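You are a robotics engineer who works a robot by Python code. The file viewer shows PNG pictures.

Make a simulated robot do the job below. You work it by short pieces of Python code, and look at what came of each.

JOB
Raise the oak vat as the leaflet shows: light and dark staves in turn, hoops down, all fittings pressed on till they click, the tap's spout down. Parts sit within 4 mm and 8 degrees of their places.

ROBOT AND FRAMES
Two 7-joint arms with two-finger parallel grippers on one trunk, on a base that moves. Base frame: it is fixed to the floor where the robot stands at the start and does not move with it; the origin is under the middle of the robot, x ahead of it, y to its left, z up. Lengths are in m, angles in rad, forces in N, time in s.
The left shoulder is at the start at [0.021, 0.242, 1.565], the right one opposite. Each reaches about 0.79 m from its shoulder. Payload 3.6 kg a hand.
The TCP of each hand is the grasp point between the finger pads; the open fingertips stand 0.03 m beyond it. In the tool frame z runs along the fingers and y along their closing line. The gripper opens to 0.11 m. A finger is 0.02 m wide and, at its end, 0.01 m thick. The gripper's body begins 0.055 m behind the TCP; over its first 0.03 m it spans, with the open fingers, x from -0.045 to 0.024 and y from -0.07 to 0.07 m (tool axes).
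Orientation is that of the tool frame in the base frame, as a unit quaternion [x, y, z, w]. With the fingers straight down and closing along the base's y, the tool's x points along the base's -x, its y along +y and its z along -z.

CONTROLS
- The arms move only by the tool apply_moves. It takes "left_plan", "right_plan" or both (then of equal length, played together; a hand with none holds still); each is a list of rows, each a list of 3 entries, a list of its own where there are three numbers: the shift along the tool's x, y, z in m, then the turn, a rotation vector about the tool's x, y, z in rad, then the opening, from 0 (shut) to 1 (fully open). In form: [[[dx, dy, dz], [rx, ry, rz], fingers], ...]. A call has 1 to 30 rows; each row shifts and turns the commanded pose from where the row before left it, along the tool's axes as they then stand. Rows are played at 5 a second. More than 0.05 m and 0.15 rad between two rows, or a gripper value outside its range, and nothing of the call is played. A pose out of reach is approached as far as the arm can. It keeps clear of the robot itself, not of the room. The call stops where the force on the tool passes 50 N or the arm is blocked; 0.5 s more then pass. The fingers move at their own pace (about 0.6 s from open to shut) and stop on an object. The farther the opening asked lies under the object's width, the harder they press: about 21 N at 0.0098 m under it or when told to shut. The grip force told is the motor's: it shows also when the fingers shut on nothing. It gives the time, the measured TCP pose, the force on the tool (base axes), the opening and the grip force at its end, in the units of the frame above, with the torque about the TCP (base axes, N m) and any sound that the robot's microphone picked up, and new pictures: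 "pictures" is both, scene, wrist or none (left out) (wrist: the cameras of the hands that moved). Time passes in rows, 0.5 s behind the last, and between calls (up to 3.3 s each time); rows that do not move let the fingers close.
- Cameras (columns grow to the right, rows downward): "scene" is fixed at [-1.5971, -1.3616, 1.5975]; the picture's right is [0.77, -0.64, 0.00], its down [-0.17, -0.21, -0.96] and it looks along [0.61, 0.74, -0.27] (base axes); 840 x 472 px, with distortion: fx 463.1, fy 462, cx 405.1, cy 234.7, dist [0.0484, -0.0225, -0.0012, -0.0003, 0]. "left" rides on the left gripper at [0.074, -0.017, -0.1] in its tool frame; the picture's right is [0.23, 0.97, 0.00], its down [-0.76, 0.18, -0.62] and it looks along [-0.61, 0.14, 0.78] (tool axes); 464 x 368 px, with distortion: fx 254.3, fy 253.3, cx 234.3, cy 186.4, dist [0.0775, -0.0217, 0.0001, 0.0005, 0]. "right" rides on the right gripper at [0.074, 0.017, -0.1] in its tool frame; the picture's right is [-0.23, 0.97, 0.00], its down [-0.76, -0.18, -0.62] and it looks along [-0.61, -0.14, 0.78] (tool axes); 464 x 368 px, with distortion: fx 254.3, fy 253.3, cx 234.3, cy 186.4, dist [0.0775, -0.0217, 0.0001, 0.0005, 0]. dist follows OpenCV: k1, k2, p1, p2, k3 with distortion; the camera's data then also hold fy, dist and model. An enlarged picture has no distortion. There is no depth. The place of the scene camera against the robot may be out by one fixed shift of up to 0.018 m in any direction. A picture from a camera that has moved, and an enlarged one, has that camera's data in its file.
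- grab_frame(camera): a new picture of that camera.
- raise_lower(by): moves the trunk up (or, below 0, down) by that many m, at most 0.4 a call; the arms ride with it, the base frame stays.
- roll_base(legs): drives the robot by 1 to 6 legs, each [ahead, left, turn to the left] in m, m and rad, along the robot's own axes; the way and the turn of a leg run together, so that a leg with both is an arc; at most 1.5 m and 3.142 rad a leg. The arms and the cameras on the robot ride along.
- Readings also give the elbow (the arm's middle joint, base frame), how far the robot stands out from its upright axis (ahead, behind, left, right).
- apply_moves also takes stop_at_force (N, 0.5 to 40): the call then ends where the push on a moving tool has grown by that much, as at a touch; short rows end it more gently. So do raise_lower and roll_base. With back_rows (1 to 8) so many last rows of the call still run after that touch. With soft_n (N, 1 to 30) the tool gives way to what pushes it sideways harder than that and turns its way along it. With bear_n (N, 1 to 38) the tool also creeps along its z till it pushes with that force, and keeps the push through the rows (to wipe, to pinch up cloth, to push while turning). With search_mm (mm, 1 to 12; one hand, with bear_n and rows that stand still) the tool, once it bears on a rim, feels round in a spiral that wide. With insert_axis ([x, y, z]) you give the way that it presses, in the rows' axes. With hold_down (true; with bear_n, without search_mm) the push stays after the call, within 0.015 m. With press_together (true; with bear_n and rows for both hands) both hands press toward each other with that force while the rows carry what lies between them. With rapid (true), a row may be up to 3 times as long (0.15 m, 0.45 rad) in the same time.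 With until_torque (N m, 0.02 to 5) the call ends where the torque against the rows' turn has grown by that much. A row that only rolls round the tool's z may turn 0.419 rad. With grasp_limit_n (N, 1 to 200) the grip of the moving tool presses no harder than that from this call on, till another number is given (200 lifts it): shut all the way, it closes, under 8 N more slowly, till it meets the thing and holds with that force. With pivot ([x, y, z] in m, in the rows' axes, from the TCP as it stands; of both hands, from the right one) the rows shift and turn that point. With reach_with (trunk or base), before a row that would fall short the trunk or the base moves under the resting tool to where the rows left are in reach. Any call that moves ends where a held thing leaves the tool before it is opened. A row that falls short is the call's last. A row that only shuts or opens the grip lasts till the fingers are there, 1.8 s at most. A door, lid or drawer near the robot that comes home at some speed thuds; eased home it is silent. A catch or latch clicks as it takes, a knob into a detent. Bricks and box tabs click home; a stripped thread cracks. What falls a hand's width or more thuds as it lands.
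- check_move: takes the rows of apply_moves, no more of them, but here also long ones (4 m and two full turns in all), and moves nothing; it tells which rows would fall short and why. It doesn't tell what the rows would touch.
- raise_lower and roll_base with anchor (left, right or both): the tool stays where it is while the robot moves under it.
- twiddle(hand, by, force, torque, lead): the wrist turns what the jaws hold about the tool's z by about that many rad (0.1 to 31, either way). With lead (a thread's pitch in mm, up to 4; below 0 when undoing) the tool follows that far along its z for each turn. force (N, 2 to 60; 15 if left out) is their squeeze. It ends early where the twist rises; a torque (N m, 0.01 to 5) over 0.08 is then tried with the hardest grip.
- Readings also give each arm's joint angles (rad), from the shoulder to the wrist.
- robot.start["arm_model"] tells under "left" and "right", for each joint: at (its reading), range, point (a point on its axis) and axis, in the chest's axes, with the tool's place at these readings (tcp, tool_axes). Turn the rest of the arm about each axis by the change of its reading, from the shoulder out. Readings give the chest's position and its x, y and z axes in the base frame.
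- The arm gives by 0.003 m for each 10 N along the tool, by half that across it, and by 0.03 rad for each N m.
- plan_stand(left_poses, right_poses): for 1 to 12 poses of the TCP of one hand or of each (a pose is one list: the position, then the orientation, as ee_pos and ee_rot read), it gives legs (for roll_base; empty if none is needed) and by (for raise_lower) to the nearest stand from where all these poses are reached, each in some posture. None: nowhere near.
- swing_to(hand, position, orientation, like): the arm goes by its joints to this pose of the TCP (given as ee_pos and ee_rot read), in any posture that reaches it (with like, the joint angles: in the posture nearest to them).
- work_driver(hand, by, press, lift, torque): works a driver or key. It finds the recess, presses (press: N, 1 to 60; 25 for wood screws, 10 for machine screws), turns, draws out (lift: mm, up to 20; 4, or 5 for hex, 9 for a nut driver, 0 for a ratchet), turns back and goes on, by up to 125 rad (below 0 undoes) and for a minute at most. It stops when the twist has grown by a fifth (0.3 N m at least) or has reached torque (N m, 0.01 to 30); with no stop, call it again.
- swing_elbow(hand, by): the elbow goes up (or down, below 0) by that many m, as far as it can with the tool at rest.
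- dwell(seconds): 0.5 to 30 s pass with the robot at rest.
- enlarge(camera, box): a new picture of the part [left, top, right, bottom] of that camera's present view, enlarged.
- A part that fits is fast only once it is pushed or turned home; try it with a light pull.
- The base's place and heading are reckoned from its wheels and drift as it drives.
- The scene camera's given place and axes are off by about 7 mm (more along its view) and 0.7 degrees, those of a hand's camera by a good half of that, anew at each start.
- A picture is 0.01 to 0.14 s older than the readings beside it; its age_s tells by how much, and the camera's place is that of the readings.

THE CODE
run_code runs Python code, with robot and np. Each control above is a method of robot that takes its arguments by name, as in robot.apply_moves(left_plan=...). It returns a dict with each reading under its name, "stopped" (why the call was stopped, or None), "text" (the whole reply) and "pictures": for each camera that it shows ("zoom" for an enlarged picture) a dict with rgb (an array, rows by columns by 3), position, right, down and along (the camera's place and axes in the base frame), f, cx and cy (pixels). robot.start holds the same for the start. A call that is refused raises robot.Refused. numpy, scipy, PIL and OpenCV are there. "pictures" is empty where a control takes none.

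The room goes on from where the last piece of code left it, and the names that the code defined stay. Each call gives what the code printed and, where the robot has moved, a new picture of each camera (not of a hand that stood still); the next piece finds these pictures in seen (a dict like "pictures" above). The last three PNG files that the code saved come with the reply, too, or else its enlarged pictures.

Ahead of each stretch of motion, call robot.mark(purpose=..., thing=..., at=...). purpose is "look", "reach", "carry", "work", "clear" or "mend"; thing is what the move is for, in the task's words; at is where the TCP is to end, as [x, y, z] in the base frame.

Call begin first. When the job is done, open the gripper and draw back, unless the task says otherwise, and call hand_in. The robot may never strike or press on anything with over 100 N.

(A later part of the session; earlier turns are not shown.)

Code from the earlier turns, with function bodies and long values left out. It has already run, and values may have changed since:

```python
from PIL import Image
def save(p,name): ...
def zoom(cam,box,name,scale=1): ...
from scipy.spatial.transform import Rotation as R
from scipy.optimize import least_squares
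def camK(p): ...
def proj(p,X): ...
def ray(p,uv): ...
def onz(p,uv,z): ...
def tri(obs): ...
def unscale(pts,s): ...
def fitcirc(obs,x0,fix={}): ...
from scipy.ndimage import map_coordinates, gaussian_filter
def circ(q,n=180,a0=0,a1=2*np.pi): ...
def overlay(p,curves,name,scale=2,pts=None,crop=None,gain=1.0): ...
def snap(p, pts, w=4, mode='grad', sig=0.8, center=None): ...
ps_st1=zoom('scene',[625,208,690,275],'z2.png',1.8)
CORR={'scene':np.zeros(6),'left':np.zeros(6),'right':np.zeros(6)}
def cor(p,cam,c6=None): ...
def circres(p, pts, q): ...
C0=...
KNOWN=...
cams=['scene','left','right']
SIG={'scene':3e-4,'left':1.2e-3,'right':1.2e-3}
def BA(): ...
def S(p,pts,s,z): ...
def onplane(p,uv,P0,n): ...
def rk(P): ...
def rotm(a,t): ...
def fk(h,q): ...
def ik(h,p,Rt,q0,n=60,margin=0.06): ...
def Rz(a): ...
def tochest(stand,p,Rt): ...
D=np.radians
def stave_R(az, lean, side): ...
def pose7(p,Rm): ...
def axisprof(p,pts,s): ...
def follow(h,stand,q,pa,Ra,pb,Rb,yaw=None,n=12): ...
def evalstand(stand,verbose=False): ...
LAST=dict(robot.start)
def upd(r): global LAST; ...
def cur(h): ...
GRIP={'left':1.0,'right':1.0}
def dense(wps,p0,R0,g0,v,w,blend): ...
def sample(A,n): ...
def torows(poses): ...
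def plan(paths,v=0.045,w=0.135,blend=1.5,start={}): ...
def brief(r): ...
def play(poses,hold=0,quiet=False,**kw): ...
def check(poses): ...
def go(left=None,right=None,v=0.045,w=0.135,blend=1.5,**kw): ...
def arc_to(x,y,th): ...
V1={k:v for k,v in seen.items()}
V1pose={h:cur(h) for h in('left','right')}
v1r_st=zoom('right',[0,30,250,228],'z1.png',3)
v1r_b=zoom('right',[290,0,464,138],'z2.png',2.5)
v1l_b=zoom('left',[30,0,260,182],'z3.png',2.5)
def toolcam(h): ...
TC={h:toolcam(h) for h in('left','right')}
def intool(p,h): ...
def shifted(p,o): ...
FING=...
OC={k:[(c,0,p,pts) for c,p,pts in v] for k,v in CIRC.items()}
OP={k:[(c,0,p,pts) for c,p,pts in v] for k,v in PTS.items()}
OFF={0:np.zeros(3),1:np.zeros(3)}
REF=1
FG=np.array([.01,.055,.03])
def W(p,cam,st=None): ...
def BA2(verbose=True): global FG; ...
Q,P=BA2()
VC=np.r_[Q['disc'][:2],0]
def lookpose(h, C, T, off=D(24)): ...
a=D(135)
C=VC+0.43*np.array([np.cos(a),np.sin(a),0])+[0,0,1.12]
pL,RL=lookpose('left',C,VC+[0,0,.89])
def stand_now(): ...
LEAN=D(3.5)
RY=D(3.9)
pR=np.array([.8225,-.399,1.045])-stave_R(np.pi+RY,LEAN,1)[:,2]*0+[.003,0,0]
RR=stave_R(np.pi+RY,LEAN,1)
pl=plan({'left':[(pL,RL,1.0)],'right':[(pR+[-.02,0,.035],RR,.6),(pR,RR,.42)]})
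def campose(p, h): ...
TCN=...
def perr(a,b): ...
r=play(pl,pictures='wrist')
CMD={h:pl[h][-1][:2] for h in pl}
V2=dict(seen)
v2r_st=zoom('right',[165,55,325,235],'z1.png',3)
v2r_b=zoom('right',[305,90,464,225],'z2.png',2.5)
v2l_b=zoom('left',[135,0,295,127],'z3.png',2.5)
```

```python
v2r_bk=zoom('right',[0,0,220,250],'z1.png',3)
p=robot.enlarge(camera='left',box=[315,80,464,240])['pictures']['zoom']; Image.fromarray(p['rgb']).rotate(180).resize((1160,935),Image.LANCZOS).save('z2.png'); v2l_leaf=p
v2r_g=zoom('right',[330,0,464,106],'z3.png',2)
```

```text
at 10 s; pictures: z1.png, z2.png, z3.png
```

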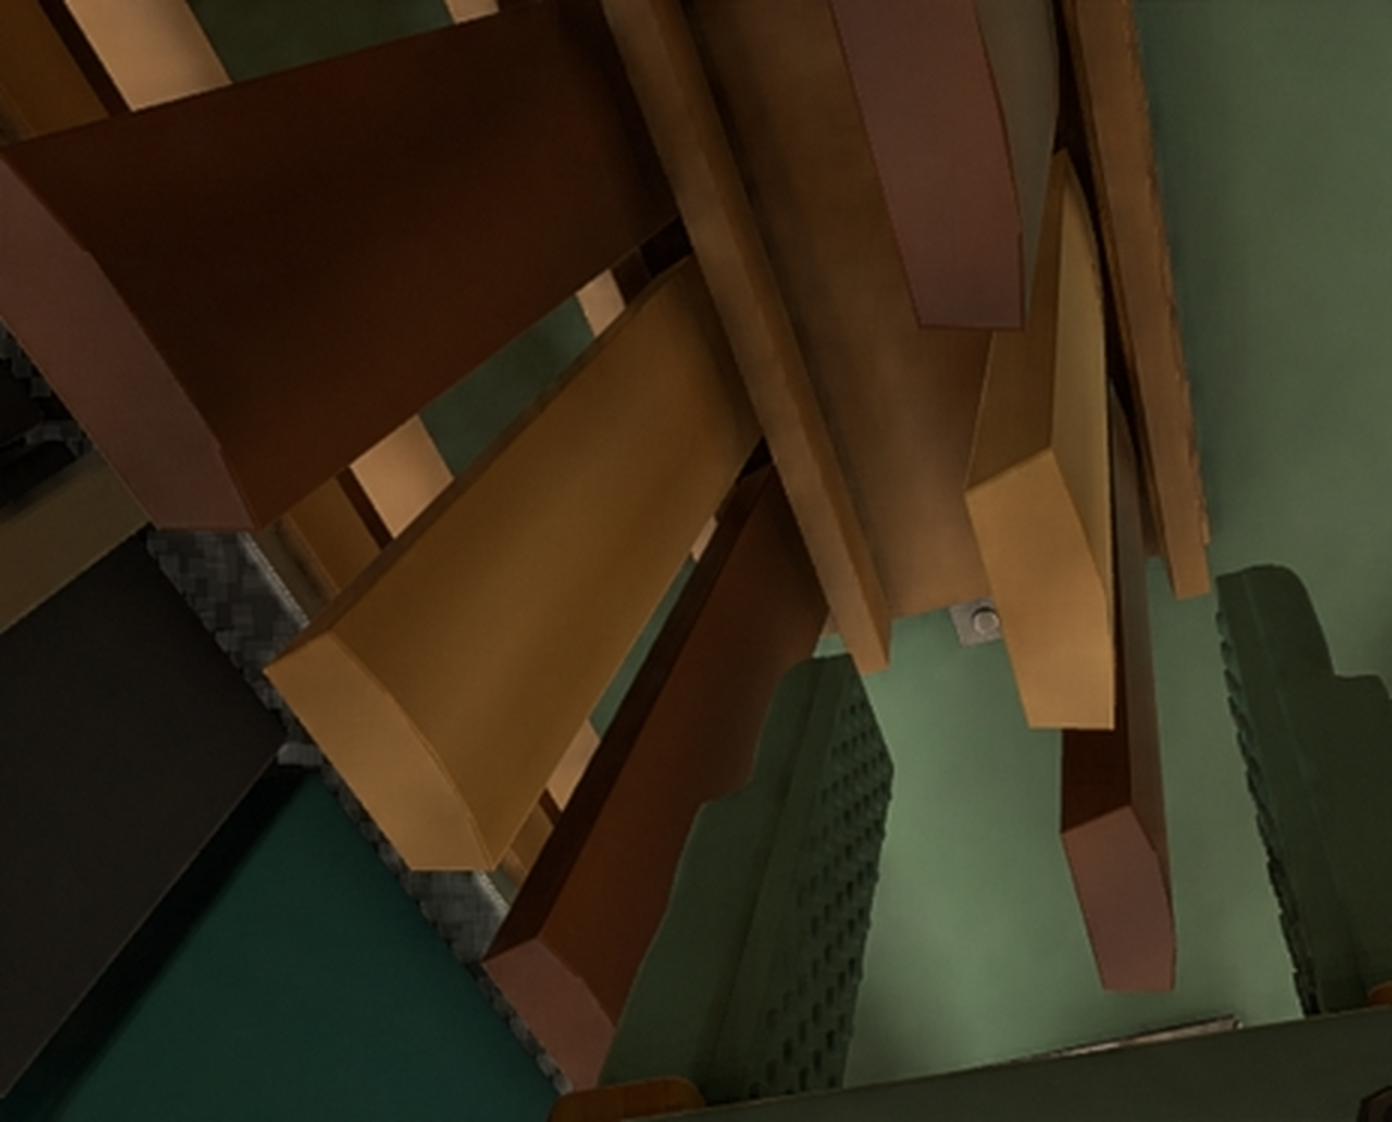

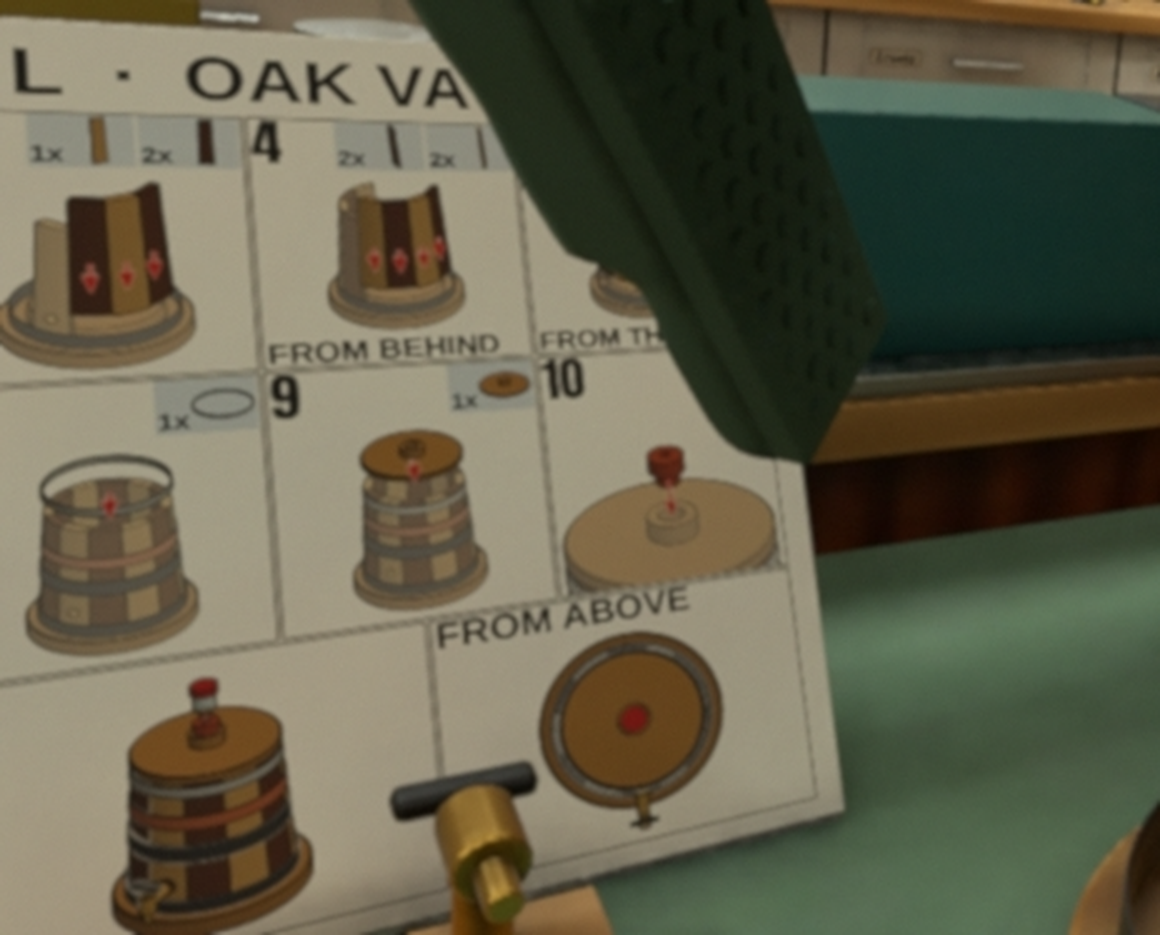

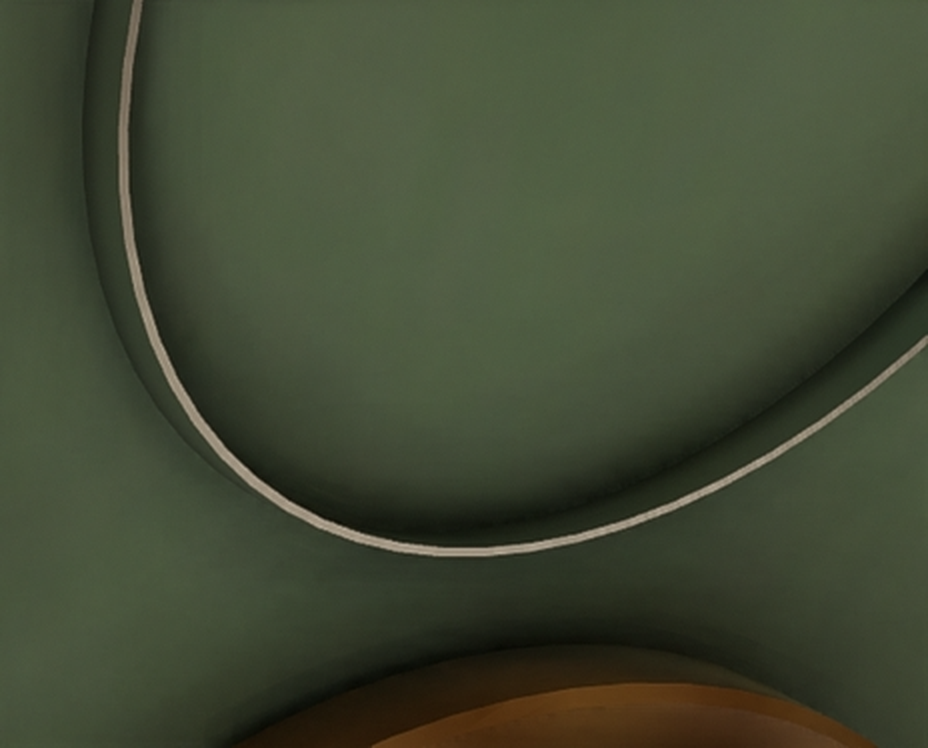

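```python
def U(p,pts,s,w=2,mode='grad'): return snap(p,unscale(pts,s),w,mode)
OC['disc']+=[('right',1,v2r_b,U(v2r_b,[(342,690),(370,580),(450,475),(560,383),(700,320),(840,294),(950,310),(1025,365),(1053,450),(1035,560),(970,660),(870,748),(720,820),(560,854),(430,828),(362,765)],2.5)),
             ('left',1,v2l_b,U(v2l_b,[(240,500),(275,415),(370,365),(480,353),(620,372),(750,435),(840,520),(880,620),(850,710),(770,762),(650,780),(500,757),(380,705),(280,615)],2.5))]
OC['h0']+=[('right',1,v2r_b,U(v2r_b,[(243,690),(275,575),(350,458),(470,343),(600,267),(750,207),(900,187),(1020,203),(1110,255)],2.5,2,'ridge')),
           ('left',1,v2l_b,U(v2l_b,[(143,440),(200,343),(300,286),(450,264),(600,283),(750,342),(870,425),(950,530),(977,615)],2.5,2,'ridge'))]
OC['h0b']=[('right',1,v2r_b,U(v2r_b,[(210,620),(240,505),(320,392),(430,290),(560,207),(700,157),(830,141),(930,155)],2.5)),
           ('left',1,v2l_b,U(v2l_b,[(195,280),(270,215),(380,180),(500,173),(650,200),(800,270),(910,365),(975,475)],2.5)),
           ('right',1,v1r_b,U(v1r_b,[(240,8),(215,100),(200,220),(205,330),(230,440),(270,520)],2.5))]
OC['h0i']=[('right',1,v1r_b,U(v1r_b,[(400,622),(480,656),(590,670),(700,659),(800,632),(920,570),(1030,492)],2.5)),
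           ('left',1,v1l_b,U(v1l_b,[(129,60),(145,200),(200,350),(290,480),(360,545),(540,636),(670,655),(780,635),(880,575),(960,485)],2.5))]
OC['discb']=[('right',1,v1r_b,U(v1r_b,[(355,8),(325,100),(310,220),(315,320),(345,420),(400,505)],2.5)),
             ('right',1,v2r_b,U(v2r_b,[(293,620),(305,540),(680,246),(790,233),(880,245),(940,280)],2.5))]
C0['h0b']=[.5726,-.182,.788,.109];C0['h0i']=[.5726,-.182,.788,.108];C0['discb']=[.5726,-.182,.788,.089]
OC['galv']+=[('right',1,v2r_g,U(v2r_g,[(138,8),(124,130),(140,290),(190,415),(270,495),(370,540),(470,552),(600,533),(740,476),(850,402),(920,345)],2,3,'ridge'))]
def addp(k,c,p,uv,s,st=None): OP.setdefault(k,[]).append((c,REF if st is None else st,p,unscale([uv],s)))
for k,uv in {'F2R':(654,290),'F2L':(741,675),'F2Ri':(536,354),'F2Li':(623,674),'F1R':(764,780),'F1L':(822,1034),'F1Ri':(669,821),'F1Li':(726,1033),'F3L':(619,128),'F3Li':(473,123),'rscrew':(563,526)}.items(): addp(k,'right',v2r_st,uv,3)
for k,uv in {'F2Ri':(483,573),'F2Li':(741,700),'F1Ri':(877,764),'F1Li':(1092,869),'F3Li':(324,492),'rscrew':(1222,523),'B2Ri':(332,1008),'B3Li':(201,955)}.items(): addp(k,'right',v1r_st,uv,3)
for k,uv in {'B2R':(329,629),'B2Ri':(266,670),'B3L':(257,530),'B3Li':(154,527),'B2L':(495,869),'B1R':(539,936)}.items(): addp(k,'right',v2r_bk,uv,3)
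addp('B2L','scene',ps_st1,(757,101),1.8,0); addp('B1R','scene',ps_st1,(717,92),1.8,0)
FING=[f+(0.1097,) if len(f)==6 else f for f in FING]+[('right',v2r_st,3,(881,467),1,1,.0465),('right',v2r_st,3,(378,573),1,-1,.0465),('right',v2r_st,3,(438,729),-1,-1,.0465)]
FS={'scene':0.,'left':0.,'right':0.}
def cor(p,cam,c6=None,fs=None):
    c6=CORR[cam] if c6 is None else c6; fs=FS[cam] if fs is None else fs
    K,d,Rm,c=camK(p); R2=R.from_rotvec(c6[:3]).as_matrix()@Rm
    q=dict(p); q['right'],q['down'],q['along']=R2; q['position']=c+Rm.T@c6[3:]; q['f']=p['f']*(1+fs); q['fy']=p.get('fy',p['f'])*(1+fs); return q
def vid(p): return tuple(np.round(p['position'],4))
VD={}
CONC=['h0','h0b','h0i','discb']
def BA3(verbose=True,fsig=.004):
    global FG
    ck=list(OC);pk=list(OP);sk=[k for k in OFF if k!=REF]
    vk=sorted({vid(p) for v in list(OC.values())+list(OP.values()) for c,st,p,_ in v if c!='scene'})
    x0=np.r_[np.concatenate([CORR[c] for c in cams]),[FS[c] for c in cams],np.concatenate([OFF[k] for k in sk]),FG,np.concatenate([VD.get(k,np.zeros(6)) for k in vk]),np.concatenate([C0[k] for k in ck]),np.concatenate([tri([(W(p,c,st),uv) for c,st,p,uv in OP[k]])[0] for k in pk])]
    def un(x):
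        cc={c:x[6*i:6*i+6] for i,c in enumerate(cams)}; fs=dict(zip(cams,x[18:21])); o=21
        of={k:x[o+3*i:o+3*i+3] for i,k in enumerate(sk)}; of[REF]=np.zeros(3); o+=3*len(sk); fg=x[o:o+3]; o+=3
        vd={k:x[o+6*i:o+6*i+6] for i,k in enumerate(vk)}; o+=6*len(vk)
        Q={k:x[o+4*i:o+4*i+4] for i,k in enumerate(ck)}; o+=4*len(ck)
        P={k:x[o+3*i:o+3*i+3] for i,k in enumerate(pk)}; return cc,fs,of,fg,vd,Q,P
    memo={}
    def res(x,lab=None):
        cc,fs,of,fg,vd,Q,P=un(x); r=[]
        def add(n,v):
            r.append(np.atleast_1d(v))
            if lab is not None: lab.append((n,np.round(np.abs(v).max(),1),np.round(np.sqrt(np.mean(np.square(v))),1)))
        def term(c,st,p,pts,g,fn):
            c6=cc[c]+vd.get(vid(p),0); key=(id(pts),c6.tobytes(),fs[c],of[st].tobytes(),g.tobytes())
            if key not in memo: memo[key]=fn(shifted(cor(p,c,c6,fs[c]),of[st]),pts,g)/SIG[c]
            return memo[key]
        add('ps',cc['scene']/np.r_[[.012]*3,[.008]*3])
        for c in('left','right'): add('p'+c,cc[c]/np.r_[[.006]*3,[.004]*3])
        for c in cams: add('fs',fs[c]/fsig)
        for k in sk: add('off',of[k]/[.02,.02,.03])
        for k in vk: add('vd',vd[k]/np.r_[[.0012]*3,[.0006]*3])
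        add('fg',(fg-[.01,.055,.03])/[.001,.0005,.001])
        for k in ck:
            for c,st,p,pts in OC[k]: add(k+c[0]+str(st),term(c,st,p,pts,Q[k],circres))
        for k in pk:
            for c,st,p,uv in OP[k]: add(k+c[0]+str(st),term(c,st,p,uv,P[k],lambda q,uv,X:((proj(q,X)-uv)/q['f']/1.2).ravel()))
        for c,p,uv,X in KNOWN: add('kn',term(c,REF,p,uv,X,lambda q,uv,X:((proj(q,X)-uv)/q['f']/2).ravel()))
        for i,(h,p,s,uv,sx,sy,wd) in enumerate(FING):
            key=(i,cc[h].tobytes(),fs[h],fg.tobytes())
            if key not in memo: memo[key]=((proj(cor(intool(p,h),h,cc[h],fs[h]),(fg+[0,wd/2-.055,0])*[sx,sy,1])-unscale([uv],s))/p['f']/.003).ravel()
            add('f'+h[0],memo[key])
        for k in CONC: add('cc'+k,(Q['disc'][:2]-Q[k][:2])/.0002)
        add('zz',np.array([Q['h0b'][2]-Q['h0i'][2],Q['h0b'][2]-Q['discb'][2]])/.0002)
        return np.concatenate(r)
    s=least_squares(res,x0,loss='soft_l1',x_scale=0.01,max_nfev=20); cc,fs,of,FG,vd,Q,P=un(s.x); CORR.update(cc);OFF.update(of);C0.update(Q);FS.update(fs);VD.update(vd)
    lab=[];res(s.x,lab)
    if verbose:
        print(cc,fs,of,FG,s.cost);print(Q);print(P);print([(a,float(b),float(c)) for a,b,c in lab if c>1.0]); print(np.array(list(vd.values()))*1e3)
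    return Q,P
TC={h:(TCN[h][0],TCN[h][1]) for h in TCN}
import time; t0=time.time(); Q,P=BA3(); print(time.time()-t0)
```

```text
{'scene': array([ 0.0044,  0.0068, -0.0197,  0.0044,  0.0033,  0.0088]), 'left': array([-0.0113, -0.0083,  0.0092,  0.002 , -0.0017, -0.0001]), 'right': array([ 0.0013,  0.0015,  0.0033, -0.0008, -0.0014, -0.0067])} {'scene': np.float64(0.0054632984853364795), 'left': np.float64(0.0010407122080848437), 'right': np.float64(-0.002510129367726974)} {0: array([ 0.0028, -0.0111, -0.0009]), 1: array([0., 0., 0.])} [0.0095 0.0559 0.0297] 103.81197647024428
{'disc': array([ 0.5724, -0.1834,  0.8154,  0.0834]), 'h0': array([ 0.5724, -0.1832,  0.8163,  0.1077]), 'galv': array([ 0.5714, -0.4269,  0.7745,  0.0946]), 'black': array([0.534 , 0.0706, 0.7867, 0.0994]), 'lid': array([ 0.5914, -0.6302,  0.779 ,  0.0941]), 'copper': array([0.515 , 0.3047, 0.7802, 0.0972]), 'h0b': array([ 0.5724, -0.1834,  0.7923,  0.1083]), 'h0i': array([ 0.5724, -0.1834,  0.7923,  0.1054]), 'discb': array([ 0.5724, -0.1834,  0.7923,  0.0872])}
{'corner': array([ 0.4617, -0.7543,  0.7575]), 'screw': array([0.6925, 0.0354, 0.7628]), 'bung': array([0.6821, 0.1563, 0.8074]), 'blkA': array([0.6648, 0.0445, 0.7911]), 'blkB': array([0.6494, 0.2622, 0.7902]), 'rackA': array([ 0.7633, -0.2985,  0.7598]), 'hole': array([ 0.7954, -0.3996,  0.8162]), 'F1L': array([ 0.8097, -0.3104,  0.989 ]), 'F1R': array([ 0.8132, -0.3579,  0.9894]), 'F2L': array([ 0.8143, -0.374 ,  0.9891]), 'F2R': array([ 0.8177, -0.4219,  0.9893]), 'F3L': array([ 0.8188, -0.4379,  0.9895]), 'B2R': array([ 0.9268, -0.414 ,  0.9895]), 'B3L': array([ 0.9291, -0.4297,  0.9883]), 'F2Ri': array([ 0.8308, -0.4174,  0.9891]), 'F2Li': array([ 0.8281, -0.3766,  0.9886]), 'F1Ri': array([ 0.8258, -0.3532,  0.9884]), 'F1Li': array([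 0.8232, -0.3121,  0.9874]), 'F3Li': array([ 0.8324, -0.4405,  0.9886]), 'rscrew': array([ 0.8464, -0.2785,  0.7597]), 'B2Ri': array([ 0.939 , -0.4095,  0.9897]), 'B3Li': array([ 0.9422, -0.4327,  0.9885]), 'B2L': array([ 0.9236, -0.3658,  0.9885]), 'B1R': array([ 0.9219, -0.3506,  0.9899])}
[('pleft', 1.9, 1.2), ('fs', 1.4, 1.4), ('fg', 1.8, 1.1), ('discs0', 5.0, 1.7), ('h0r1', 2.1, 1.2), ('h0l1', 2.4, 1.2), ('h0l1', 2.8, 1.6), ('blackl0', 3.9, 1.7), ('blacks0', 2.1, 1.1), ('blackl1', 2.7, 1.3), ('lidr0', 4.1, 1.4), ('lids0', 3.5, 1.4), ('F3Ls0', 1.5, 1.1)]
[[ 0.0531 -0.1731 -0.1571  0.1116 -0.0905 -0.0911]
 [ 0.2668 -0.5492 -0.263   0.1964  0.3263  0.5897]
 [-0.5629  0.16    0.963  -0.2677 -0.7939 -0.3284]
 [-0.2597  0.2823  0.8196 -0.0213  0.3283 -0.7193]
 [-0.3114  0.1985 -0.1118 -0.1569 -0.7339  0.5742]
 [ 0.5939 -0.0815 -0.3733  0.0158  0.4289 -0.2866]]
9.9347984790802
at 10 s; pictures: none, as the robot has not moved
```

```python
def W(p,cam,st=None): return shifted(cor(p,cam,CORR[cam]+VD.get(vid(p),0)),OFF[(0 if cam=='scene' else REF) if st is None else st])
def line3(obs,zs):
    N=[];b=[]
    for p,pts in obs:
        c,v=ray(p,pts); n=np.linalg.svd(v)[2][-1]; N.append(n); b.append(n@c)
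    N=np.array(N);b=np.array(b)
    return np.array([np.r_[np.linalg.lstsq(N[:,:2],b-N[:,2]*z,rcond=None)[0],z] for z in zs])
zs=[.989,.80,.769]
eR=line3([(W(v1r_st,'right'),unscale([(482,492),(855,78)],3)),(W(v2r_bk,'right'),unscale([(1051,448),(1064,152)],3)),(W(ps_st1,'scene'),unscale([(786,167),(717,636)],1.8))],zs)
eL=line3([(W(v1r_st,'right'),unscale([(792,652),(1047,203)],3)),(W(ps_st1,'scene'),unscale([(656,150),(577,608)],1.8))],zs)
print(eR,eL,np.linalg.norm(eR-eL,axis=1),(eR+eL)/2)
m=(eR+eL)/2; d=m[0]-m[2]; ex=np.array([np.cos(RY),np.sin(RY),0]); ey=np.array([-np.sin(RY),np.cos(RY),0])
print('lean',np.degrees(np.arctan2(d@ex,d[2])),'side',np.degrees(np.arctan2(d@ey,d[2])))
print('row dir',np.degrees(np.arctan2((P['F3L']-P['F1L'])[0],-(P['F3L']-P['F1L'])[1])),np.degrees(np.arctan2((P['F2Ri']-P['F2Li'])[0],-(P['F2Ri']-P['F2Li'])[1])))
T=onz(W(v2r_st,'right'),unscale([(654,290),(727,488),(741,610),(741,675),(623,674),(536,354)],3),.989); c=T[[0,3,4,5]].mean(0); print(c,np.c_[(T-c)@ex,(T-c)@ey]*1e3)
T=onz(W(v1r_st,'right'),unscale([(482,492),(560,519),(640,555),(716,600),(792,652),(741,700),(483,573)],3),.989); print(np.c_[(T-c)@ex,(T-c)@ey]*1e3)
T=onz(W(v1r_st,'right'),unscale([(887,703),(958,724),(1093,792),(1141,832),(1092,869),(877,764)],3),.989); c1=T[[0,3,4,5]].mean(0);print(c1,np.c_[(T-c1)@ex,(T-c1)@ey]*1e3)
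```

```text
[[ 0.8178 -0.4219  0.989 ]
 [ 0.7996 -0.4261  0.8   ]
 [ 0.7967 -0.4268  0.769 ]] [[ 0.8144 -0.374   0.989 ]
 [ 0.7969 -0.3729  0.8   ]
 [ 0.794  -0.3727  0.769 ]] [0.048  0.0533 0.0542] [[ 0.8161 -0.398   0.989 ]
 [ 0.7983 -0.3995  0.8   ]
 [ 0.7953 -0.3998  0.769 ]]
lean 5.406054513404631 side 0.08951383059210924
row dir 4.1112098660431196 3.7584259122312966
[ 0.8227 -0.3974  0.989 ] [[ -6.6092 -23.9299]
 [ -9.7661  -0.4457]
 [ -8.4841  15.2298]
 [ -6.8718  24.0706]
 [  6.7781  20.2366]
 [  6.7028 -20.3772]]
[[ -6.637  -24.1669]
 [ -8.7965 -13.367 ]
 [ -9.7232  -1.5708]
 [ -8.8466  10.6524]
 [ -6.7364  23.8817]
 [  6.3265  20.3654]
 [  6.6595 -20.5278]]
[ 0.8177 -0.3335  0.989 ] [[ -5.7528 -23.8076]
 [ -8.5528 -12.4655]
 [ -8.9985  12.555 ]
 [ -6.2211  23.5879]
 [  5.7222  20.4956]
 [  6.2516 -20.2758]]
at 10 s; pictures: none, as the robot has not moved
```

```python
PIC={'left':V2['left'],'right':V2['right']}
def upd(r):
    global LAST
    if 'left_ee_pos' in r:
        LAST=r
        for h in('left','right'):
            if h in r.get('pictures',{}): PIC[h]=r['pictures'][h]
            else: PIC[h]=None
    return r
def reading(h): return np.array(LAST[h+'_ee_pos'],float),R.from_quat(LAST[h+'_ee_rot']).as_matrix()
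def cur(h):
    a=reading(h)
    if PIC.get(h) is None: PIC[h]=robot.grab_frame(camera=h)['pictures'][h]
    b=campose(PIC[h],h)
    return (a[0]+b[0])/2,R.from_matrix([a[1],b[1]]).mean().as_matrix()
RLEAN=D(5.4)
RR=stave_R(np.pi+RY,RLEAN,1); top=np.array([.8212,-.3975,.989]); DEP=.015
pg=top+RR[:,2]*DEP
robot.mark(purpose='reach',thing='light stave with the tap hole',at=list(map(float,pg)))
r=go(right=[(pg-RR[:,2]*.05,RR,.42),(pg,RR,.42)],v=.03,pictures='wrist')
print(perr(reading('right'),(pg,RR)),perr(campose(PIC['right'],'right'),(pg,RR)))
v3r=zoom('right',[150,100,350,260],'z1.png',2.5)
```

```text
t=11.0 stopped=None
 left p=[0.3656 0.0488 1.0856] F=[0.4, -0.8, 0.5] M=[-0.01, 0.0, 0.01] w=0.1097 gf=0.1 q=[ 0.38  0.57 -0.46  1.46  1.84 -1.74 -0.85]
 right p=[ 0.8197 -0.3976  0.9736] F=[-0.4, -0.1, 0.1] M=[0.02, -0.01, 0.0] w=0.0468 gf=0.1 q=[0.24 0.11 0.52 1.28 2.5  1.98 1.21] 
 right joints allow a turn about the tool's z of: [2.094, -4.363]
 err right [ 0.   0.3 -0.3] mm [ 0.09 -0.18  0.05] deg; rows 4
(array([-0.1, -0. , -0.5]), array([ 0.19, -0.2 ,  0.07])) (array([ 0.1,  0.6, -0.1]), array([-0.02, -0.15,  0.03]))
at 11 s; pictures: scene, right, z1.png
```

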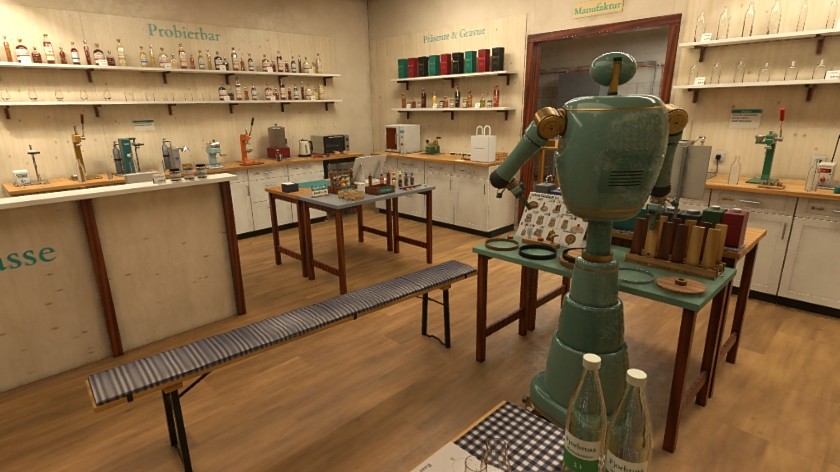

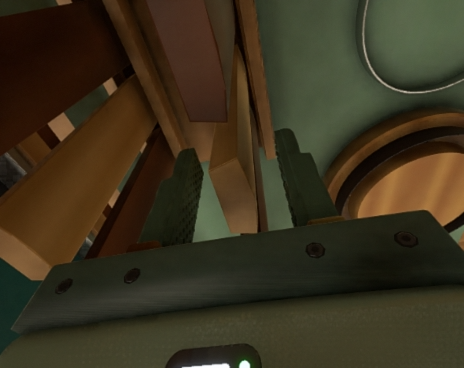

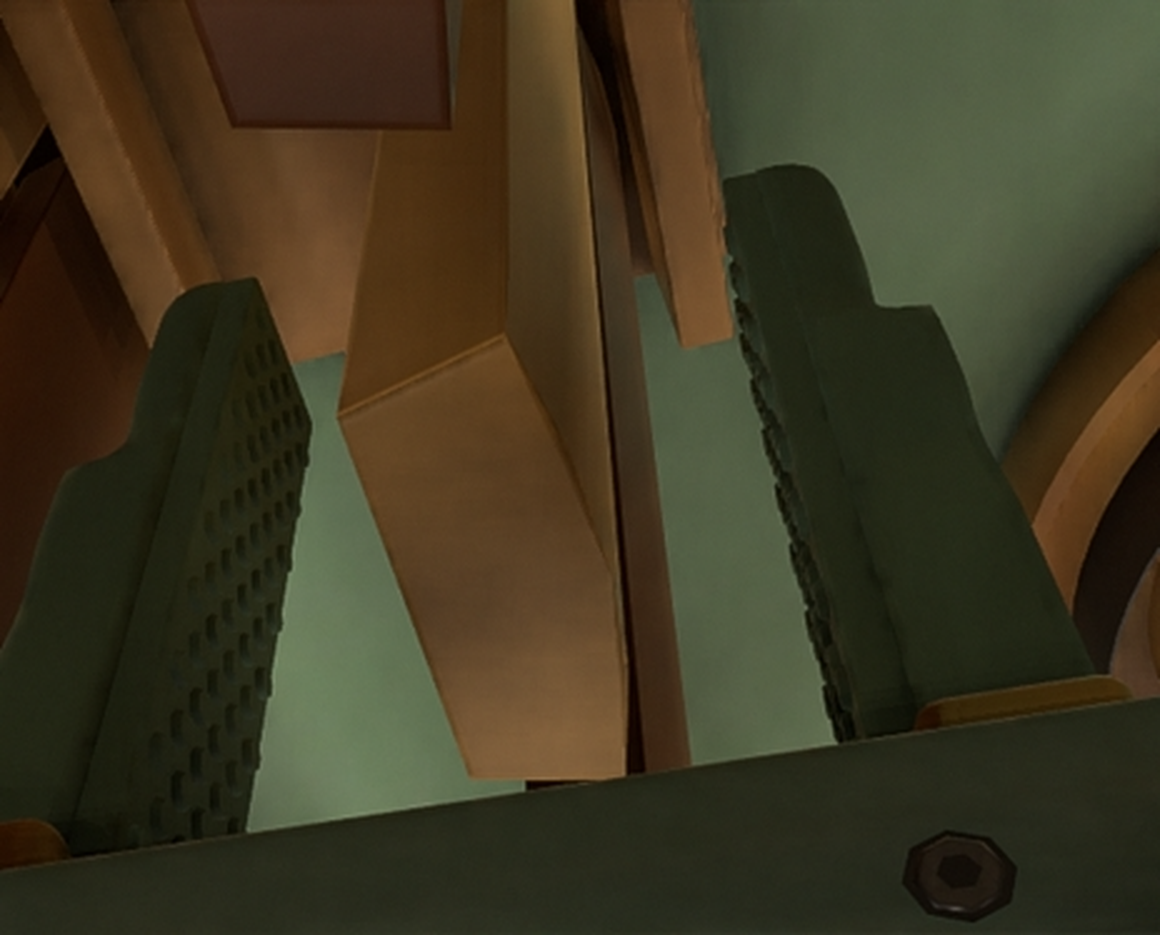

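```python
for k,uv in {'F2R':(504,336),'F2L':(627,779),'F2Ri':(339,414),'F2Li':(472,777),'F3L':(452,129),'F3Li':(233,127)}.items(): addp(k,'right',v3r,uv,2.5)
Q,P=BA3(False); print({k:Q[k] for k in('disc','h0','h0b','h0i','discb')},{k:P[k] for k in P if k[:2]=='F2'},CORR['right'])
VC=np.r_[Q['disc'][:2],0]; ZF=Q['h0b'][2]; CONE=D(3.1); SL=.22; RF=.0962
AZ0=np.pi+RY
def slotpose(k,side,dz=0,dr=0,dt=0,lean=None):
    az=AZ0+D(30)*k; lean=CONE if lean is None else lean
    n=np.array([np.cos(az),np.sin(az),0]); t=np.array([-np.sin(az),np.cos(az),0]); Rm=stave_R(az,lean,side)
    foot=VC+n*(RF+dr)+t*dt+[0,0,ZF+dz]
    return foot-Rm[:,2]*(SL/np.cos(CONE)-DEP),Rm
def shut(h,g=0.0,n=1,**kw):
    r=upd(robot.apply_moves(**{h+'_plan':[[[0,0,0],[0,0,0],g]]*n},**kw)); GRIP[h]=g; return r
r=shut('right'); brief(r)
ph,Rh=slotpose(0,1,dz=.034)
robot.mark(purpose='carry',thing='light stave with the tap hole',at=list(map(float,slotpose(0,1)[0])))
x,Rm=cur('right')
pl=plan({'right':[(x-Rm[:,2]*.075,Rm,0),(x-Rm[:,2]*.08+[-.04,.02,0],None,0),(ph+[0,0,.025],Rh,0),(ph,Rh,0)]},v=.04)
r=check(pl)
```

```text
{'disc': array([ 0.5724, -0.1833,  0.8155,  0.0833]), 'h0': array([ 0.5723, -0.1832,  0.8164,  0.1077]), 'h0b': array([ 0.5724, -0.1834,  0.7924,  0.1083]), 'h0i': array([ 0.5724, -0.1834,  0.7924,  0.1053]), 'discb': array([ 0.5724, -0.1833,  0.7924,  0.0872])} {'F2L': array([ 0.8141, -0.3739,  0.9894]), 'F2R': array([ 0.8178, -0.4217,  0.9893]), 'F2Ri': array([ 0.8307, -0.4173,  0.9888]), 'F2Li': array([ 0.8279, -0.3765,  0.9885])} [ 0.0014  0.0014  0.0034 -0.0008 -0.0014 -0.0067]
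t=11.7 stopped=None
 left p=[0.3654 0.0489 1.0855] F=[-1.1, -0.2, -0.5] M=[-0.01, -0.02, 0.01] w=0.1097 gf=0.0 q=[ 0.38  0.57 -0.46  1.46  1.84 -1.74 -0.85]
 right p=[ 0.8196 -0.3973  0.9738] F=[-1.4, 0.0, 0.9] M=[0.05, 0.22, 0.02] w=0.0164 gf=20.7 q=[0.24 0.12 0.52 1.27 2.5  1.99 1.21] 
 right joints allow a turn about the tool's z of: [2.094, -4.363]
right hand would fall short: row 14 (row 14: the arm would meet the robot's body; short by 0.023 m and 0.0 rad; another posture of the arm reaches the last pose; with reach_with the robot looks for a place from which the rows are in reach)
at 12 s; pictures: scene, right
```

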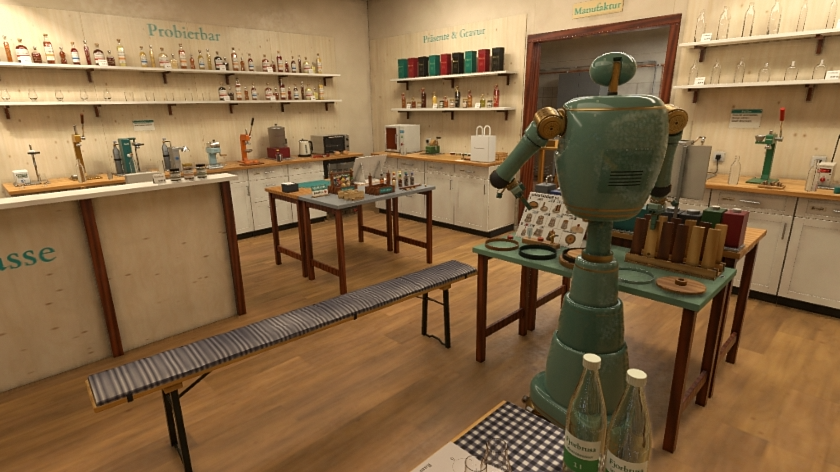

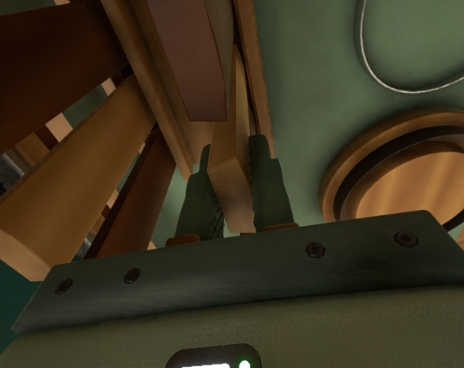

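```python
print(len(pl['right'])-1, LAST['right_elbow'])
def lift_carry(v,extra=[]):
    return plan({'right':[(x-Rm[:,2]*.075,Rm,0),(x-Rm[:,2]*.08+[-.04,.02,0],None,0)]+extra+[(ph+[0,0,.025],Rh,0),(ph,Rh,0),(ph-[0,0,.034],Rh,0)]},v=v)
for v in(.04,.03,.022):
    pl=lift_carry(v); print(v,len(pl['right'])-1); check(pl)
pl=lift_carry(.035,[(np.array([.62,-.19,1.06]),Rh,0)]); print(len(pl['right'])-1); check(pl)
q=np.array(LAST['right_joint angles']); stn=stand_now()
q2,e=follow('right',stn,q,x,Rm,ph,Rh); print(q2,e,fk('right',q2)[2])
```

```text
15 [0.5689, -0.4965, 1.2025]
0.04 15
every row is in reach
0.03 20
every row is in reach
0.022 26
every row is in reach
18
every row is in reach
[-0.0415 -0.3414 -0.3205  1.6606  2.0891  2.1734  1.9093] 2.153737110802461e-05 [[ 0.0196 -0.1735  0.0003]
 [ 0.0196 -0.2416  0.0003]
 [ 0.0159 -0.2102 -0.0879]
 [ 0.0352 -0.1285 -0.2915]
 [ 0.1243 -0.0936 -0.3048]
 [ 0.3108 -0.0415 -0.2755]
 [ 0.3088 -0.0393 -0.3304]]
at 12 s; pictures: scene
```

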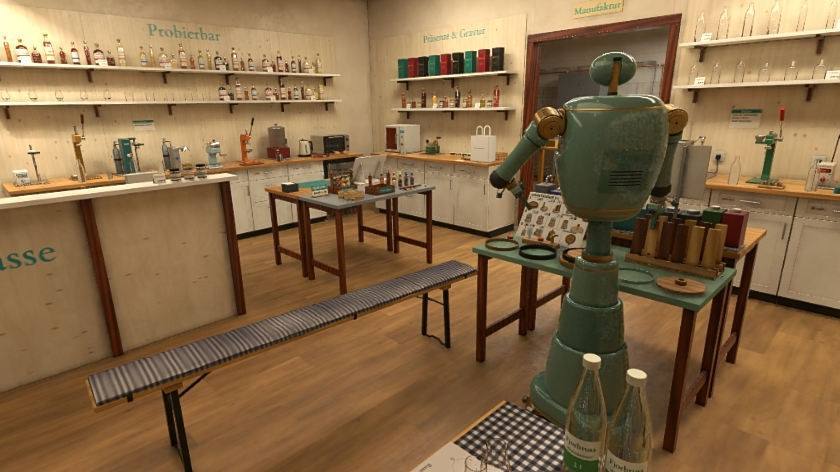

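```python
pl=plan({'right':[(x-Rm[:,2]*.075,Rm,0),(x-Rm[:,2]*.08+[-.04,.02,0],None,0),(np.array([.62,-.20,1.06]),Rh,0),(ph+[0,0,.02],Rh,0),(ph,Rh,0)]},v=.032)
r=check(pl)
if 'every row' in r['text']:
    r=play(pl,hold=1,pictures='wrist'); print(r['right_elbow'],r['chest position'])
    v4r=zoom('right',[150,40,370,250],'z1.png',3)
    v4l=zoom('left',[100,0,330,230],'z2.png',2.5)
```

```text
every row is in reach
t=16.3 stopped=None
 left p=[0.3657 0.0489 1.0854] F=[-0.9, 0.7, 0.1] M=[-0.02, 0.0, 0.0] w=0.1097 gf=0.0 q=[ 0.38  0.57 -0.46  1.46  1.84 -1.74 -0.85]
 right p=[ 0.4881 -0.1886  1.0274] F=[0.4, 0.1, -1.2] M=[-0.02, -0.02, -0.02] w=0.0164 gf=20.5 q=[ 0.12 -0.05 -0.63  1.65  2.42  2.22  2.25] 
 right joints allow a turn about the tool's z of: [0.0, -5.585]
 err right [ 0.6  0.7 -3.2] mm [-0.05 -0.65 -0.17] deg; rows 19
[0.4797, -0.4755, 1.1904] [0.2694, -0.4031, 1.4967]
at 16 s; pictures: scene, right, z1.png, z2.png
```

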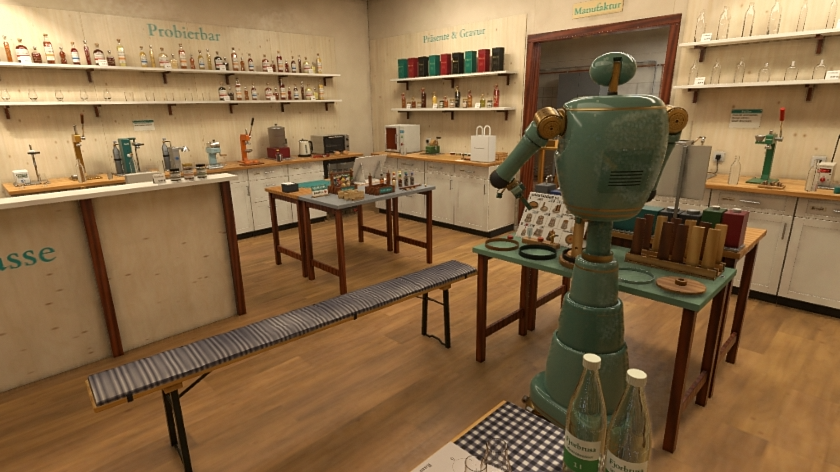

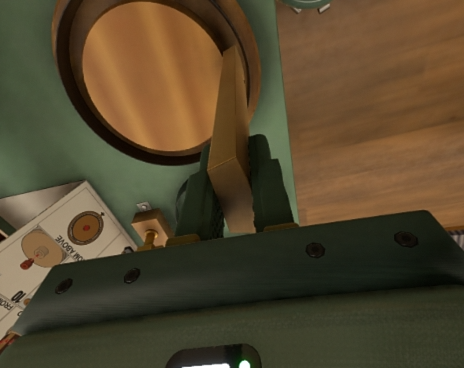

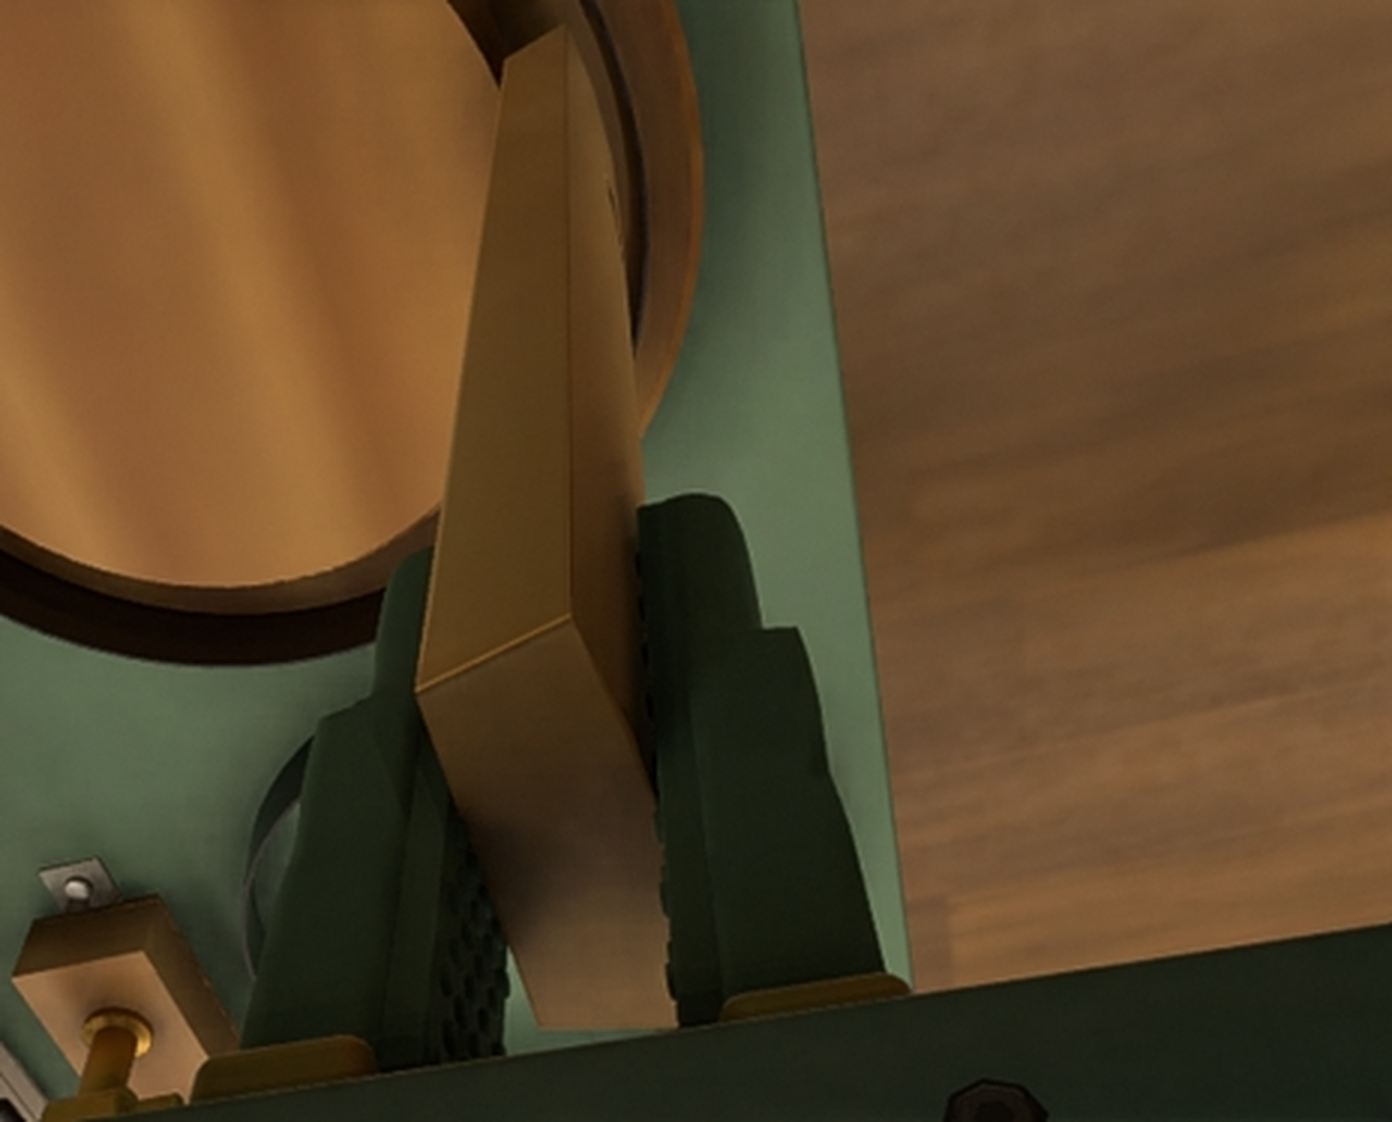

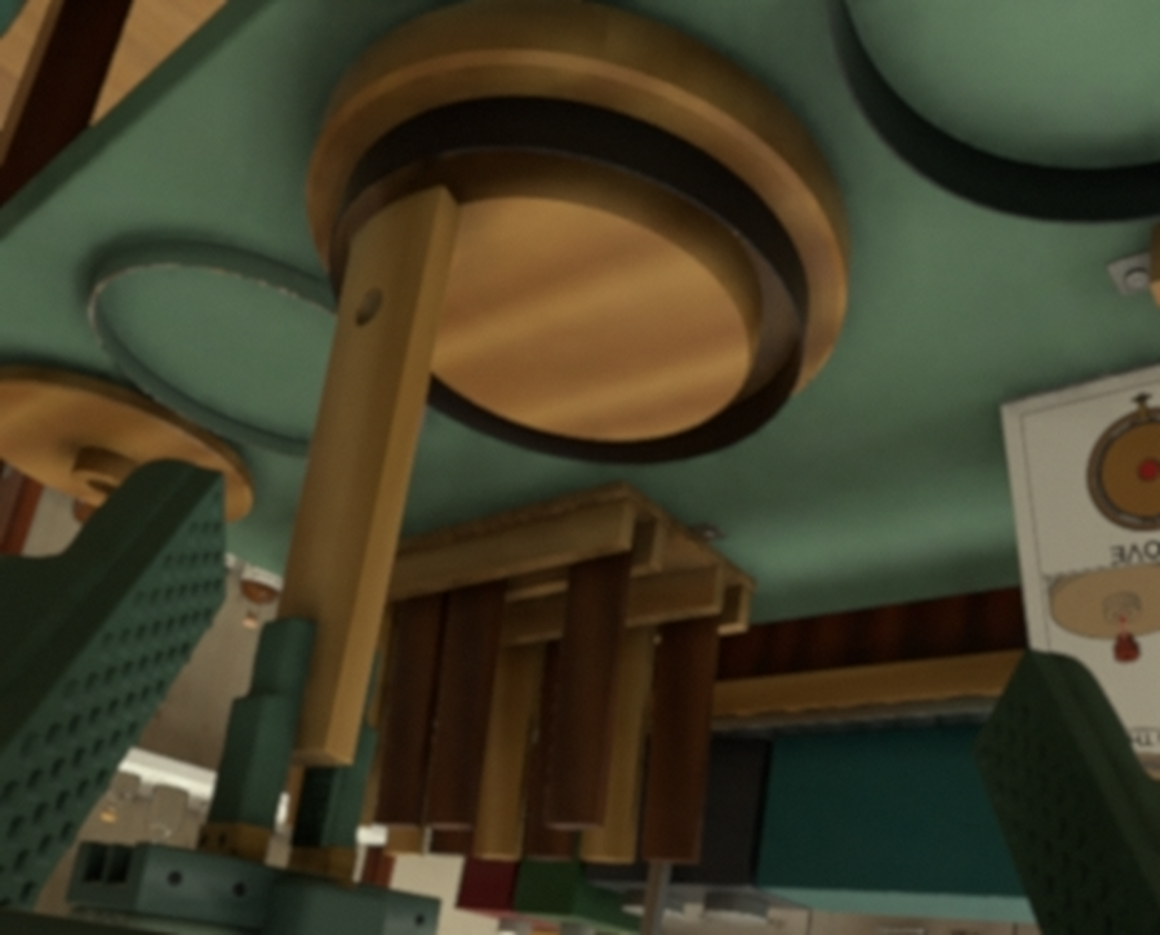

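```python
def autoedge(p,pw,C,w=4,pol=+1,thr=2.0,sig=0.8,T=None):
    # C: closed or open 3D curve; look for the edge along the picture normal. pol=+1: brighter to the left of the running direction seen from above
    img=gaussian_filter(np.asarray(p['rgb']).astype(float).sum(2)/3,sig); H,Wd=img.shape
    uv=proj(pw,C); t=np.gradient(uv,axis=0); t/=np.linalg.norm(t,axis=1,keepdims=True); n=np.c_[t[:,1],-t[:,0]]
    s=np.arange(-w,w+.01,.1); out=[];off=[]
    for q,nn,tt in zip(uv,n,t):
        if not(w+3<q[0]<Wd-w-3 and w+3<q[1]<H-w-3): continue
        prof=np.mean([map_coordinates(img,(q+o*tt+s[:,None]*nn).T[::-1],order=1) for o in(-2,-1,0,1,2)],0)
        g=gaussian_filter(np.gradient(prof,s),4); g=g*pol if pol else np.abs(g); i=np.argmax(g)
        if g[i]>thr and 3<i<len(s)-4: out.append(q+s[i]*nn); off.append(s[i])
    return np.array(out),np.array(off)
def discpts(p,cam,w=5,n=72):
    pw=W(p,cam); pts,off=autoedge(p,pw,circ(C0['disc'],n),w,+1,3.0)
    q=C0['disc'].copy(); keep=np.ones(len(pts),bool)
    for it in range(4):
        s=least_squares(lambda v:circres(pw,pts[keep],np.r_[v[:2],q[2],v[2]])*p['f'],q[[0,1,3]],loss='cauchy',f_scale=.4); q[[0,1,3]]=s.x
        keep=np.abs(circres(pw,pts,q))*p['f']<0.8
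    return pts[keep],q
v4rb=zoom('right',[45,0,275,182],'tmp.png')
pts,q=discpts(v4rb,'right'); print(len(pts),q,C0['disc'])
overlay(W(v4rb,'right'),[circ(C0['disc']),circ(C0['h0'])],'z1.png',2.5,pts)
OC['disc'].append(('right',1,v4rb,pts[::2]))
addp('screw','right',v4r,(77,887),3); addp('blkA','right',v4r,(146,952),3)
addp('screw','left',v4l,(1136,279),2.5); addp('rackA','left',v4l,(624,483),2.5); addp('rscrew','left',v4l,(707,531),2.5)
Q,P=BA3(False); print({k:Q[k] for k in('disc','h0','h0b','h0i','discb')},CORR,VD[vid(v4r)],VD.get(vid(v4l)))
VC=np.r_[Q['disc'][:2],0]; ZF=Q['h0b'][2]
def stavepts(L=None,wt=.024,wb=.027):
    L=SL if L is None else L; s=-L*np.tan(CONE); k=np.tan(D(15)); d={}
    for nm,sg in(('ccw',1),('cw',-1)):
        d['fo'+nm]=[.0046,sg*wb,0]; d['fi'+nm]=[-.0082,sg*(wb-.0128*k),0]; d['to'+nm]=[s+.005,sg*wt,L]; d['ti'+nm]=[s-.0082,sg*(wt-.0132*k),L]
    d['hole']=[.0082-.048*np.tan(CONE),0,.048]
    return {k:np.array(v) for k,v in d.items()}
def fitstave(obs,k,prior=None,L=None):
    az=AZ0+D(30)*k; f0=VC+RF*np.array([np.cos(az),np.sin(az),0])+[0,0,ZF]; M=Rz(az)
    def pts(v): 
        Rm=M@R.from_rotvec(v[3:6]).as_matrix(); return {n:f0+M@v[:3]+Rm@x for n,x in stavepts(v[6],v[7],v[8]).items()}
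    def res(v):
        Pp=pts(v); r=[((proj(p,Pp[n])-uv)/p['f']/1e-3).ravel() for p,n,uv in obs]
        return np.concatenate(r+[(v[6:]-[SL,.024,.027])/[.002,.0004,.0004]])
    s=least_squares(res,np.r_[0,0,.02,0,0,0,SL,.024,.027],x_scale=.001,loss='soft_l1'); v=s.x
    print('foot dr,dt,dz mm',(v[:3]*1e3).round(1),'rot n,t,z deg',np.degrees(v[3:6]).round(2),'dims',v[6:],'res',np.round(s.fun,1))
    return v,pts(v)
a=W(v4r,'right');b=W(v4l,'left')
obs=[(a,n,unscale([uv],3)) for n,uv in {'toccw':(570,614),'ticcw':(416,690),'ticw':(540,1028),'foccw':(566,25),'ficcw':(505,60)}.items()]+[(b,n,unscale([uv],2.5)) for n,uv in {'focw':(441,186),'ficw':(460,205),'tocw':(325,766),'ticw':(350,766),'foccw':(352,238),'hole':(370,305)}.items()]
v,Pp=fitstave(obs,0)
print(perr(cur('right'),slotpose(0,1)))
```

```text
55 [ 0.5726 -0.1826  0.8155  0.0835] [ 0.5724 -0.1833  0.8155  0.0833]
{'disc': array([ 0.5724, -0.1832,  0.8155,  0.0834]), 'h0': array([ 0.5723, -0.183 ,  0.8164,  0.1077]), 'h0b': array([ 0.5724, -0.1832,  0.7924,  0.1083]), 'h0i': array([ 0.5723, -0.1832,  0.7924,  0.1054]), 'discb': array([ 0.5724, -0.1832,  0.7924,  0.0872])} {'scene': array([ 0.0042,  0.0068, -0.0199,  0.0046,  0.0036,  0.0095]), 'left': array([-0.011 , -0.0085,  0.0089,  0.0019, -0.0018,  0.    ]), 'right': array([ 0.0009,  0.0014,  0.0029, -0.0009, -0.0014, -0.0066])} [-0.0004 -0.     -0.     -0.0001 -0.0003  0.0001] [ 0.     -0.0001 -0.0001  0.      0.      0.    ]
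foot dr,dt,dz mm [-2.7  0.4 31.8] rot n,t,z deg [-0.09  0.58 -0.1 ] dims [0.2198 0.0239 0.0264] res [ -0.3   0.5   0.   -0.4  -0.2   0.8  -0.2  -0.5   2.3  -0.3   0.9  -0.6   0.8   6.6  -1.7 -12.5  -0.7  -1.    3.7  -3.8  -2.8   7.1  -0.1  -0.1  -1.5]
(array([ 0.6,  0.6, 30.8]), array([-0.05, -0.65, -0.17]))
at 16 s; pictures: tmp.png, z1.png
```

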